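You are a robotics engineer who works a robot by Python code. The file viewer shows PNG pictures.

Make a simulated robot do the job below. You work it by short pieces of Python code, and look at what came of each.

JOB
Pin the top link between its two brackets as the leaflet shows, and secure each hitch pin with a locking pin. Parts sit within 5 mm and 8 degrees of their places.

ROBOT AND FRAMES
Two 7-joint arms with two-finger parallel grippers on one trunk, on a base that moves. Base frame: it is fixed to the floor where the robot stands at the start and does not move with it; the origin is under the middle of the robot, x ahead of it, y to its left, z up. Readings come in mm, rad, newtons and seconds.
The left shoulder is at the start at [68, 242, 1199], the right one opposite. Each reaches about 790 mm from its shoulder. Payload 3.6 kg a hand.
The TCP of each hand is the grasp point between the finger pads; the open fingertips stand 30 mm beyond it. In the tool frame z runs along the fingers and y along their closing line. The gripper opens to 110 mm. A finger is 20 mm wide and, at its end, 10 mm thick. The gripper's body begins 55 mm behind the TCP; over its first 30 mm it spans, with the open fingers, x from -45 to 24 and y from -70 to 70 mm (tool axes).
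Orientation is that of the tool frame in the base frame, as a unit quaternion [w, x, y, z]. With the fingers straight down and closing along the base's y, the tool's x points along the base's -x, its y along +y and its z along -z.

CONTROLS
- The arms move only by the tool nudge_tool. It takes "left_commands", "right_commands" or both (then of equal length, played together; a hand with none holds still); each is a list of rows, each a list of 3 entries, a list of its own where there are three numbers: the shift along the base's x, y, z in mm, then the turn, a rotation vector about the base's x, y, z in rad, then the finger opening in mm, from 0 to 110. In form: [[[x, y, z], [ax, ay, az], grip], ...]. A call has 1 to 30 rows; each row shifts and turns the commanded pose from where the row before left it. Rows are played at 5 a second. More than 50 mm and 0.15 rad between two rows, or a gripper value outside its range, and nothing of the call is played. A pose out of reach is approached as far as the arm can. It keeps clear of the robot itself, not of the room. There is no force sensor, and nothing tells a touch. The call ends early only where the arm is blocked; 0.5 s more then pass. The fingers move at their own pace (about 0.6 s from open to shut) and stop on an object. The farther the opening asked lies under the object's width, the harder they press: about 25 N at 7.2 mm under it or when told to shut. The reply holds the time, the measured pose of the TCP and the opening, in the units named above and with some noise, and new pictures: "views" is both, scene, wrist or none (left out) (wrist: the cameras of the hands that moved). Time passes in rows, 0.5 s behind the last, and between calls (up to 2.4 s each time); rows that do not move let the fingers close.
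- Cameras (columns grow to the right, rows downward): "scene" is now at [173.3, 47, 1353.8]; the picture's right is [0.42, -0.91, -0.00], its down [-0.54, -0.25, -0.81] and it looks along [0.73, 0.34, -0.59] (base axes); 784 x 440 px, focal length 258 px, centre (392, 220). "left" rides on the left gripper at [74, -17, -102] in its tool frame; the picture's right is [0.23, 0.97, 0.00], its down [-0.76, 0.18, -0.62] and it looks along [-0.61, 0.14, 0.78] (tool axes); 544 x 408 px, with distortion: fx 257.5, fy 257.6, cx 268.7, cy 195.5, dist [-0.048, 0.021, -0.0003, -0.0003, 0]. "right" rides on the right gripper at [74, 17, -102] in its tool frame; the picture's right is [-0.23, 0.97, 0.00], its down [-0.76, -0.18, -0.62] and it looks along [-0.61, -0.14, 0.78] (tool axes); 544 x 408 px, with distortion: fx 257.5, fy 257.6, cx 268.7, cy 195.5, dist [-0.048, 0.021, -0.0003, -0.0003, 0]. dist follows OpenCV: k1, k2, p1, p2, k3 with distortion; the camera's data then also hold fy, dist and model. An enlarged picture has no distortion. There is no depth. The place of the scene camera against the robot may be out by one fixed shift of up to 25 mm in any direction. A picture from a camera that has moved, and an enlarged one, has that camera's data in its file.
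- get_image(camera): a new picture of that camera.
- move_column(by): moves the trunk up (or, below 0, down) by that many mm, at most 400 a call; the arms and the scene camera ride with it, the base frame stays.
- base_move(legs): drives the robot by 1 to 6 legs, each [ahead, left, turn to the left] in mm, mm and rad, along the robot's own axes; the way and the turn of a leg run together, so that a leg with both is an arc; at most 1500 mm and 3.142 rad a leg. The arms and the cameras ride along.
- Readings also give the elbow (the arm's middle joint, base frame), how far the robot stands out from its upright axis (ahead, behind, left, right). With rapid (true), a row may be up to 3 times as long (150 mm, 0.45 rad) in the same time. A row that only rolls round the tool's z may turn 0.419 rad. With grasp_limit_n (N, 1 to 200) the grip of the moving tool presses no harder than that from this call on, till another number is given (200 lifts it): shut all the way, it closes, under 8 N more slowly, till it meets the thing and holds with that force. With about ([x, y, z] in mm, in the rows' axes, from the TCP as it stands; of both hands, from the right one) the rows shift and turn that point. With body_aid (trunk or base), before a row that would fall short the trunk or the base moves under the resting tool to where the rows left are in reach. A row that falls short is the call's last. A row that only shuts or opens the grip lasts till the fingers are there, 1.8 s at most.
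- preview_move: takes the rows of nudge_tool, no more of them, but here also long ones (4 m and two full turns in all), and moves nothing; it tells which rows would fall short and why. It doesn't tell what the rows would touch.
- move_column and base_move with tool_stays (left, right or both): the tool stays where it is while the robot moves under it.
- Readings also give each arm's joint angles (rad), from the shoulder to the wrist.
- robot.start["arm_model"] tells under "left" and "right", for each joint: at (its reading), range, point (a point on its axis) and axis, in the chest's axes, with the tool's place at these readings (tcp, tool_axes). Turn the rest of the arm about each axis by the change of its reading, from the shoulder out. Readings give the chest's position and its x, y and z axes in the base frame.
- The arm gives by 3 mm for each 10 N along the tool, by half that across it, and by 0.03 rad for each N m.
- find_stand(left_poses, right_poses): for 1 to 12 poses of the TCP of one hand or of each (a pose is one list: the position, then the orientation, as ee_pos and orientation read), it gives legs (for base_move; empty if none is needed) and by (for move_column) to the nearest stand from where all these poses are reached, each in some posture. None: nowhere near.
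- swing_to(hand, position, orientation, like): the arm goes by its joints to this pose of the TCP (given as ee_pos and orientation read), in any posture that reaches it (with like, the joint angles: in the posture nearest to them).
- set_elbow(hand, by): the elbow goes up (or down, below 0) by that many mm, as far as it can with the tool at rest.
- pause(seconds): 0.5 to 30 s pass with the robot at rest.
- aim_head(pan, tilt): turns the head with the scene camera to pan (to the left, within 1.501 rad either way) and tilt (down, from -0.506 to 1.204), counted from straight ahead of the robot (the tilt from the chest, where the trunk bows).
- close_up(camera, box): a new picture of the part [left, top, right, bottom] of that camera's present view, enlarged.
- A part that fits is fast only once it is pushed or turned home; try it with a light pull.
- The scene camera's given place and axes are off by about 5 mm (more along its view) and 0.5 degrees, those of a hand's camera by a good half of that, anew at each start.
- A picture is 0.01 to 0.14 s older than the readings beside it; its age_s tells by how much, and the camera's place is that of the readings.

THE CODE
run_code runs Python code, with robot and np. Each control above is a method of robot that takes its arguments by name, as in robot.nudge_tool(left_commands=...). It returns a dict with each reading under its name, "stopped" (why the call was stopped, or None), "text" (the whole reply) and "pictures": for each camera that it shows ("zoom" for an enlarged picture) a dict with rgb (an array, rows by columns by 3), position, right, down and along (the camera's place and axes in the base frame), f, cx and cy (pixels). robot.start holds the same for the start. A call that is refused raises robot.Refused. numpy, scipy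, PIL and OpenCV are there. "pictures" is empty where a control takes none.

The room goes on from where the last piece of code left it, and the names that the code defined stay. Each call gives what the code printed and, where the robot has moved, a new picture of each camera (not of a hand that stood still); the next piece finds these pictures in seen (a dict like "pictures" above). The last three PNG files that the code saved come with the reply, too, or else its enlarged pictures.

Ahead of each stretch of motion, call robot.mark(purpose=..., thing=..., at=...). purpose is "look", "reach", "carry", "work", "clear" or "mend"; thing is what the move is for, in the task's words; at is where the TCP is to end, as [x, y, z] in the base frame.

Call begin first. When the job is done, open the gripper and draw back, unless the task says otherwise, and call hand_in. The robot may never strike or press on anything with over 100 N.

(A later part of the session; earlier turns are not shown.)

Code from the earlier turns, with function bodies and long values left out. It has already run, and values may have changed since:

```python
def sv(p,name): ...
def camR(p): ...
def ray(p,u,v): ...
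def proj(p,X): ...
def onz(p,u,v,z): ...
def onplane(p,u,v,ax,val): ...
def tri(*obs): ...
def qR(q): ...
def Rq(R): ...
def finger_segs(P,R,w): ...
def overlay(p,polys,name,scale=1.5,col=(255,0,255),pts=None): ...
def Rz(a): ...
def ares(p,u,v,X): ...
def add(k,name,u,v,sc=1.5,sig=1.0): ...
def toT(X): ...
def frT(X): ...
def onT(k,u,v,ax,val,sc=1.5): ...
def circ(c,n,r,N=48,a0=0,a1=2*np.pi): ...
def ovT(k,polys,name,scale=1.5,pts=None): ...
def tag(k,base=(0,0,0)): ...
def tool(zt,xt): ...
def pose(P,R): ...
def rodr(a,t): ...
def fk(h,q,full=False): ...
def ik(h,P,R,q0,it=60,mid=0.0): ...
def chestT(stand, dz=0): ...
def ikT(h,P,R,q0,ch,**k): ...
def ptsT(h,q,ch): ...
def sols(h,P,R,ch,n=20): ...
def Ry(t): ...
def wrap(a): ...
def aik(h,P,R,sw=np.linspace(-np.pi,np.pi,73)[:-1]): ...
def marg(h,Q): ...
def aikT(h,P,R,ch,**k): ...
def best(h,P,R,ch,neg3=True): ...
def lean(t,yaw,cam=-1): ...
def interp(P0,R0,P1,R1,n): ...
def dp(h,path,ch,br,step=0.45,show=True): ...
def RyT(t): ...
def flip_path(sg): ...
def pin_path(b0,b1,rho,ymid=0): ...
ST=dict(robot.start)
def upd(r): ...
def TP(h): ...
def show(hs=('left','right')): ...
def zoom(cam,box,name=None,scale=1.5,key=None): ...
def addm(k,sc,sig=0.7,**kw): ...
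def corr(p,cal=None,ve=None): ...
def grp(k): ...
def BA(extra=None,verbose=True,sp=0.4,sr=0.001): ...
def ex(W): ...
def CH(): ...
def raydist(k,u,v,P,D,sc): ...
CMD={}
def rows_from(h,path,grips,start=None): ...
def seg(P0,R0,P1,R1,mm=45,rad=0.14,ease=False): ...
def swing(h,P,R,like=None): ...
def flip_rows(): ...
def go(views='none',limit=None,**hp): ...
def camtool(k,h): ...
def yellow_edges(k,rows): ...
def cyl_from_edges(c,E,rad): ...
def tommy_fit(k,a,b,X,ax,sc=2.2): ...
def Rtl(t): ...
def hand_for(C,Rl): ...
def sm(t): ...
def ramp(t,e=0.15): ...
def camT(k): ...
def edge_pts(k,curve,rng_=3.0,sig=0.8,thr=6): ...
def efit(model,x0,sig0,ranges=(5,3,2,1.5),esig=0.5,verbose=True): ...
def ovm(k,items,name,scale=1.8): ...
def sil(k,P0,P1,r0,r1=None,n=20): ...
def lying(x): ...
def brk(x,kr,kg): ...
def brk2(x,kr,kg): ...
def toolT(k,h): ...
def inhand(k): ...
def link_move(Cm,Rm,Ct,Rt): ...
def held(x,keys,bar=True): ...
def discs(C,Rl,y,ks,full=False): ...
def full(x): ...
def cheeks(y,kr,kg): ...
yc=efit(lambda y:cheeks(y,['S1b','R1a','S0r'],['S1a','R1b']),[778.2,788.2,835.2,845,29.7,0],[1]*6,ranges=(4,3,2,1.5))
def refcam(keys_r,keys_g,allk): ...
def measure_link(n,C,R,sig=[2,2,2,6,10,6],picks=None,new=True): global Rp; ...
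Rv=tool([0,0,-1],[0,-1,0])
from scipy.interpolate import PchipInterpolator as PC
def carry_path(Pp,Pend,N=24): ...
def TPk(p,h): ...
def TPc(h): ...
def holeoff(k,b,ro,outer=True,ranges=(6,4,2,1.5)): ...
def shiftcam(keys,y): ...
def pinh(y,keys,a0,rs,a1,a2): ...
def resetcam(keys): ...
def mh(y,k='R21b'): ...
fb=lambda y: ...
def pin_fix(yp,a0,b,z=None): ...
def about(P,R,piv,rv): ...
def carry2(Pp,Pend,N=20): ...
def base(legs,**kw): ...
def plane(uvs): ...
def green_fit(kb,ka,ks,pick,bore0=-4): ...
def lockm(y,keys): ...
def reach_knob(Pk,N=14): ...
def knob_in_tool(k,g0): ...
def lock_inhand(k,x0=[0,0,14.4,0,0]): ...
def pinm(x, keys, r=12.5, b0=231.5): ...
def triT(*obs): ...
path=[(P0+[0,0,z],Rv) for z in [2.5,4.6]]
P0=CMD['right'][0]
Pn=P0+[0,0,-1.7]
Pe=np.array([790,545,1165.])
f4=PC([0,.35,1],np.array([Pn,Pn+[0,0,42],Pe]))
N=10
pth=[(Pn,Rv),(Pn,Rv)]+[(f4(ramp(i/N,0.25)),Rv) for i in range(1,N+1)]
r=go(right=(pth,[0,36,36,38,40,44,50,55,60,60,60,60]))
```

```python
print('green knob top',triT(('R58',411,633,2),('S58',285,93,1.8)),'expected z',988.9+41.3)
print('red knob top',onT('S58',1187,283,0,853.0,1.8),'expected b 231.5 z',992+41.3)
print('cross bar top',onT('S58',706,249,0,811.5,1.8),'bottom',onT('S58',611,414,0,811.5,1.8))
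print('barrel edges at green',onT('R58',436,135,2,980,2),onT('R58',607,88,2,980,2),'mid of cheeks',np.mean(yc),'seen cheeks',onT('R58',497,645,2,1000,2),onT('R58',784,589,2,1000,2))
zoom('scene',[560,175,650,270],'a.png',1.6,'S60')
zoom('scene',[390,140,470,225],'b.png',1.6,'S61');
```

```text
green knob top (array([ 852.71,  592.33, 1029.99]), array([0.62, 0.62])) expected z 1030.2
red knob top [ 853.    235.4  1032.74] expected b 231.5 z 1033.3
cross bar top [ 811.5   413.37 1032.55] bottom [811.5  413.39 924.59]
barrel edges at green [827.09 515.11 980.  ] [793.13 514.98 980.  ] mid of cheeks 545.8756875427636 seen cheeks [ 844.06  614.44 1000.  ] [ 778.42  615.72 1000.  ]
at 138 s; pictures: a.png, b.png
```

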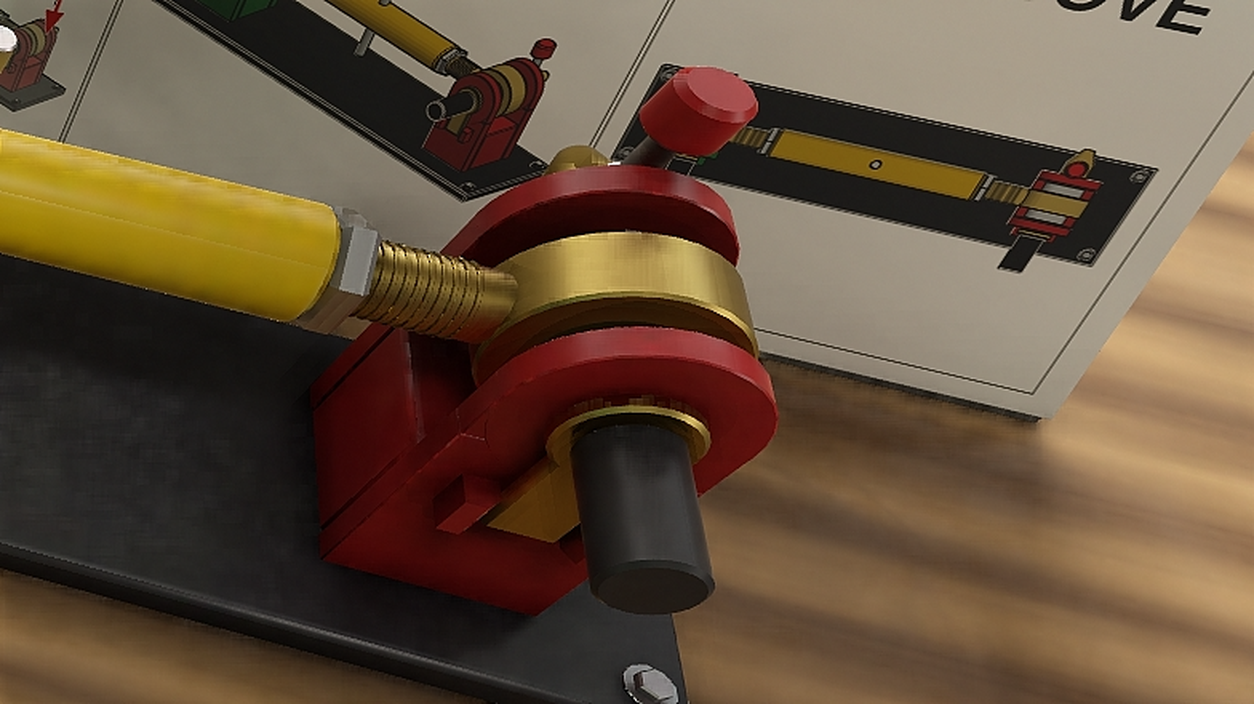

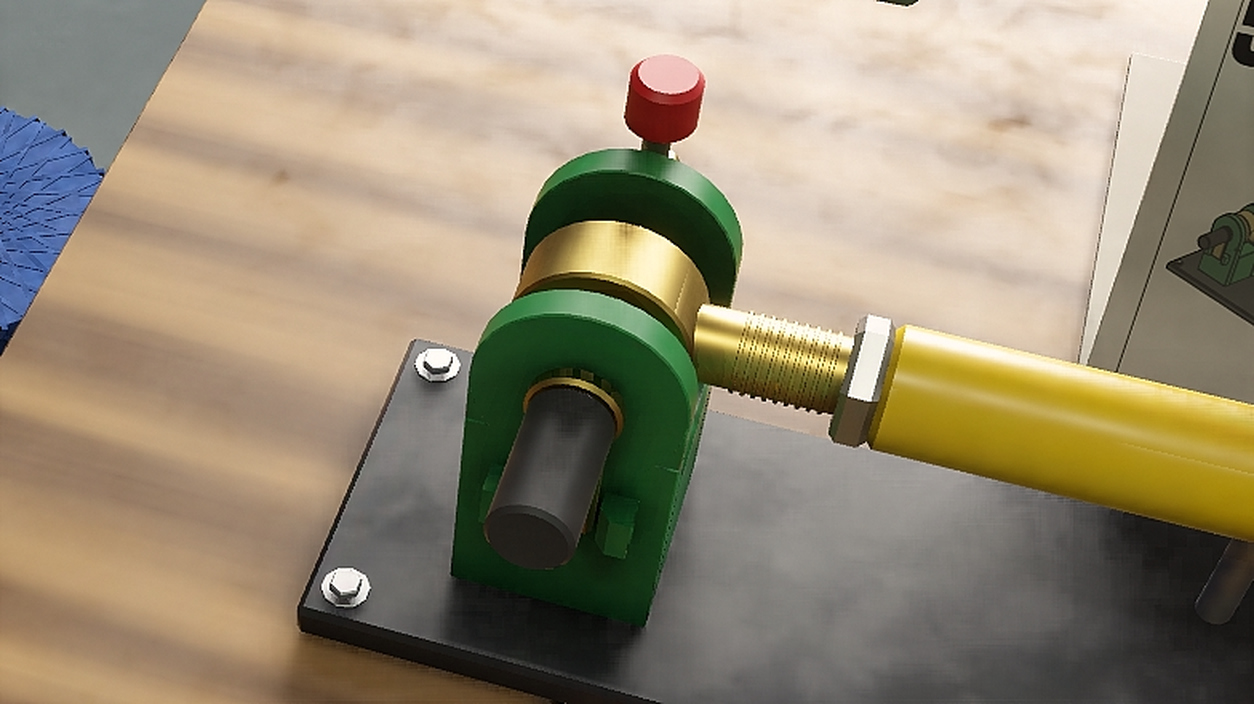

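Request:
hand_in()

```text
Handed in.
```

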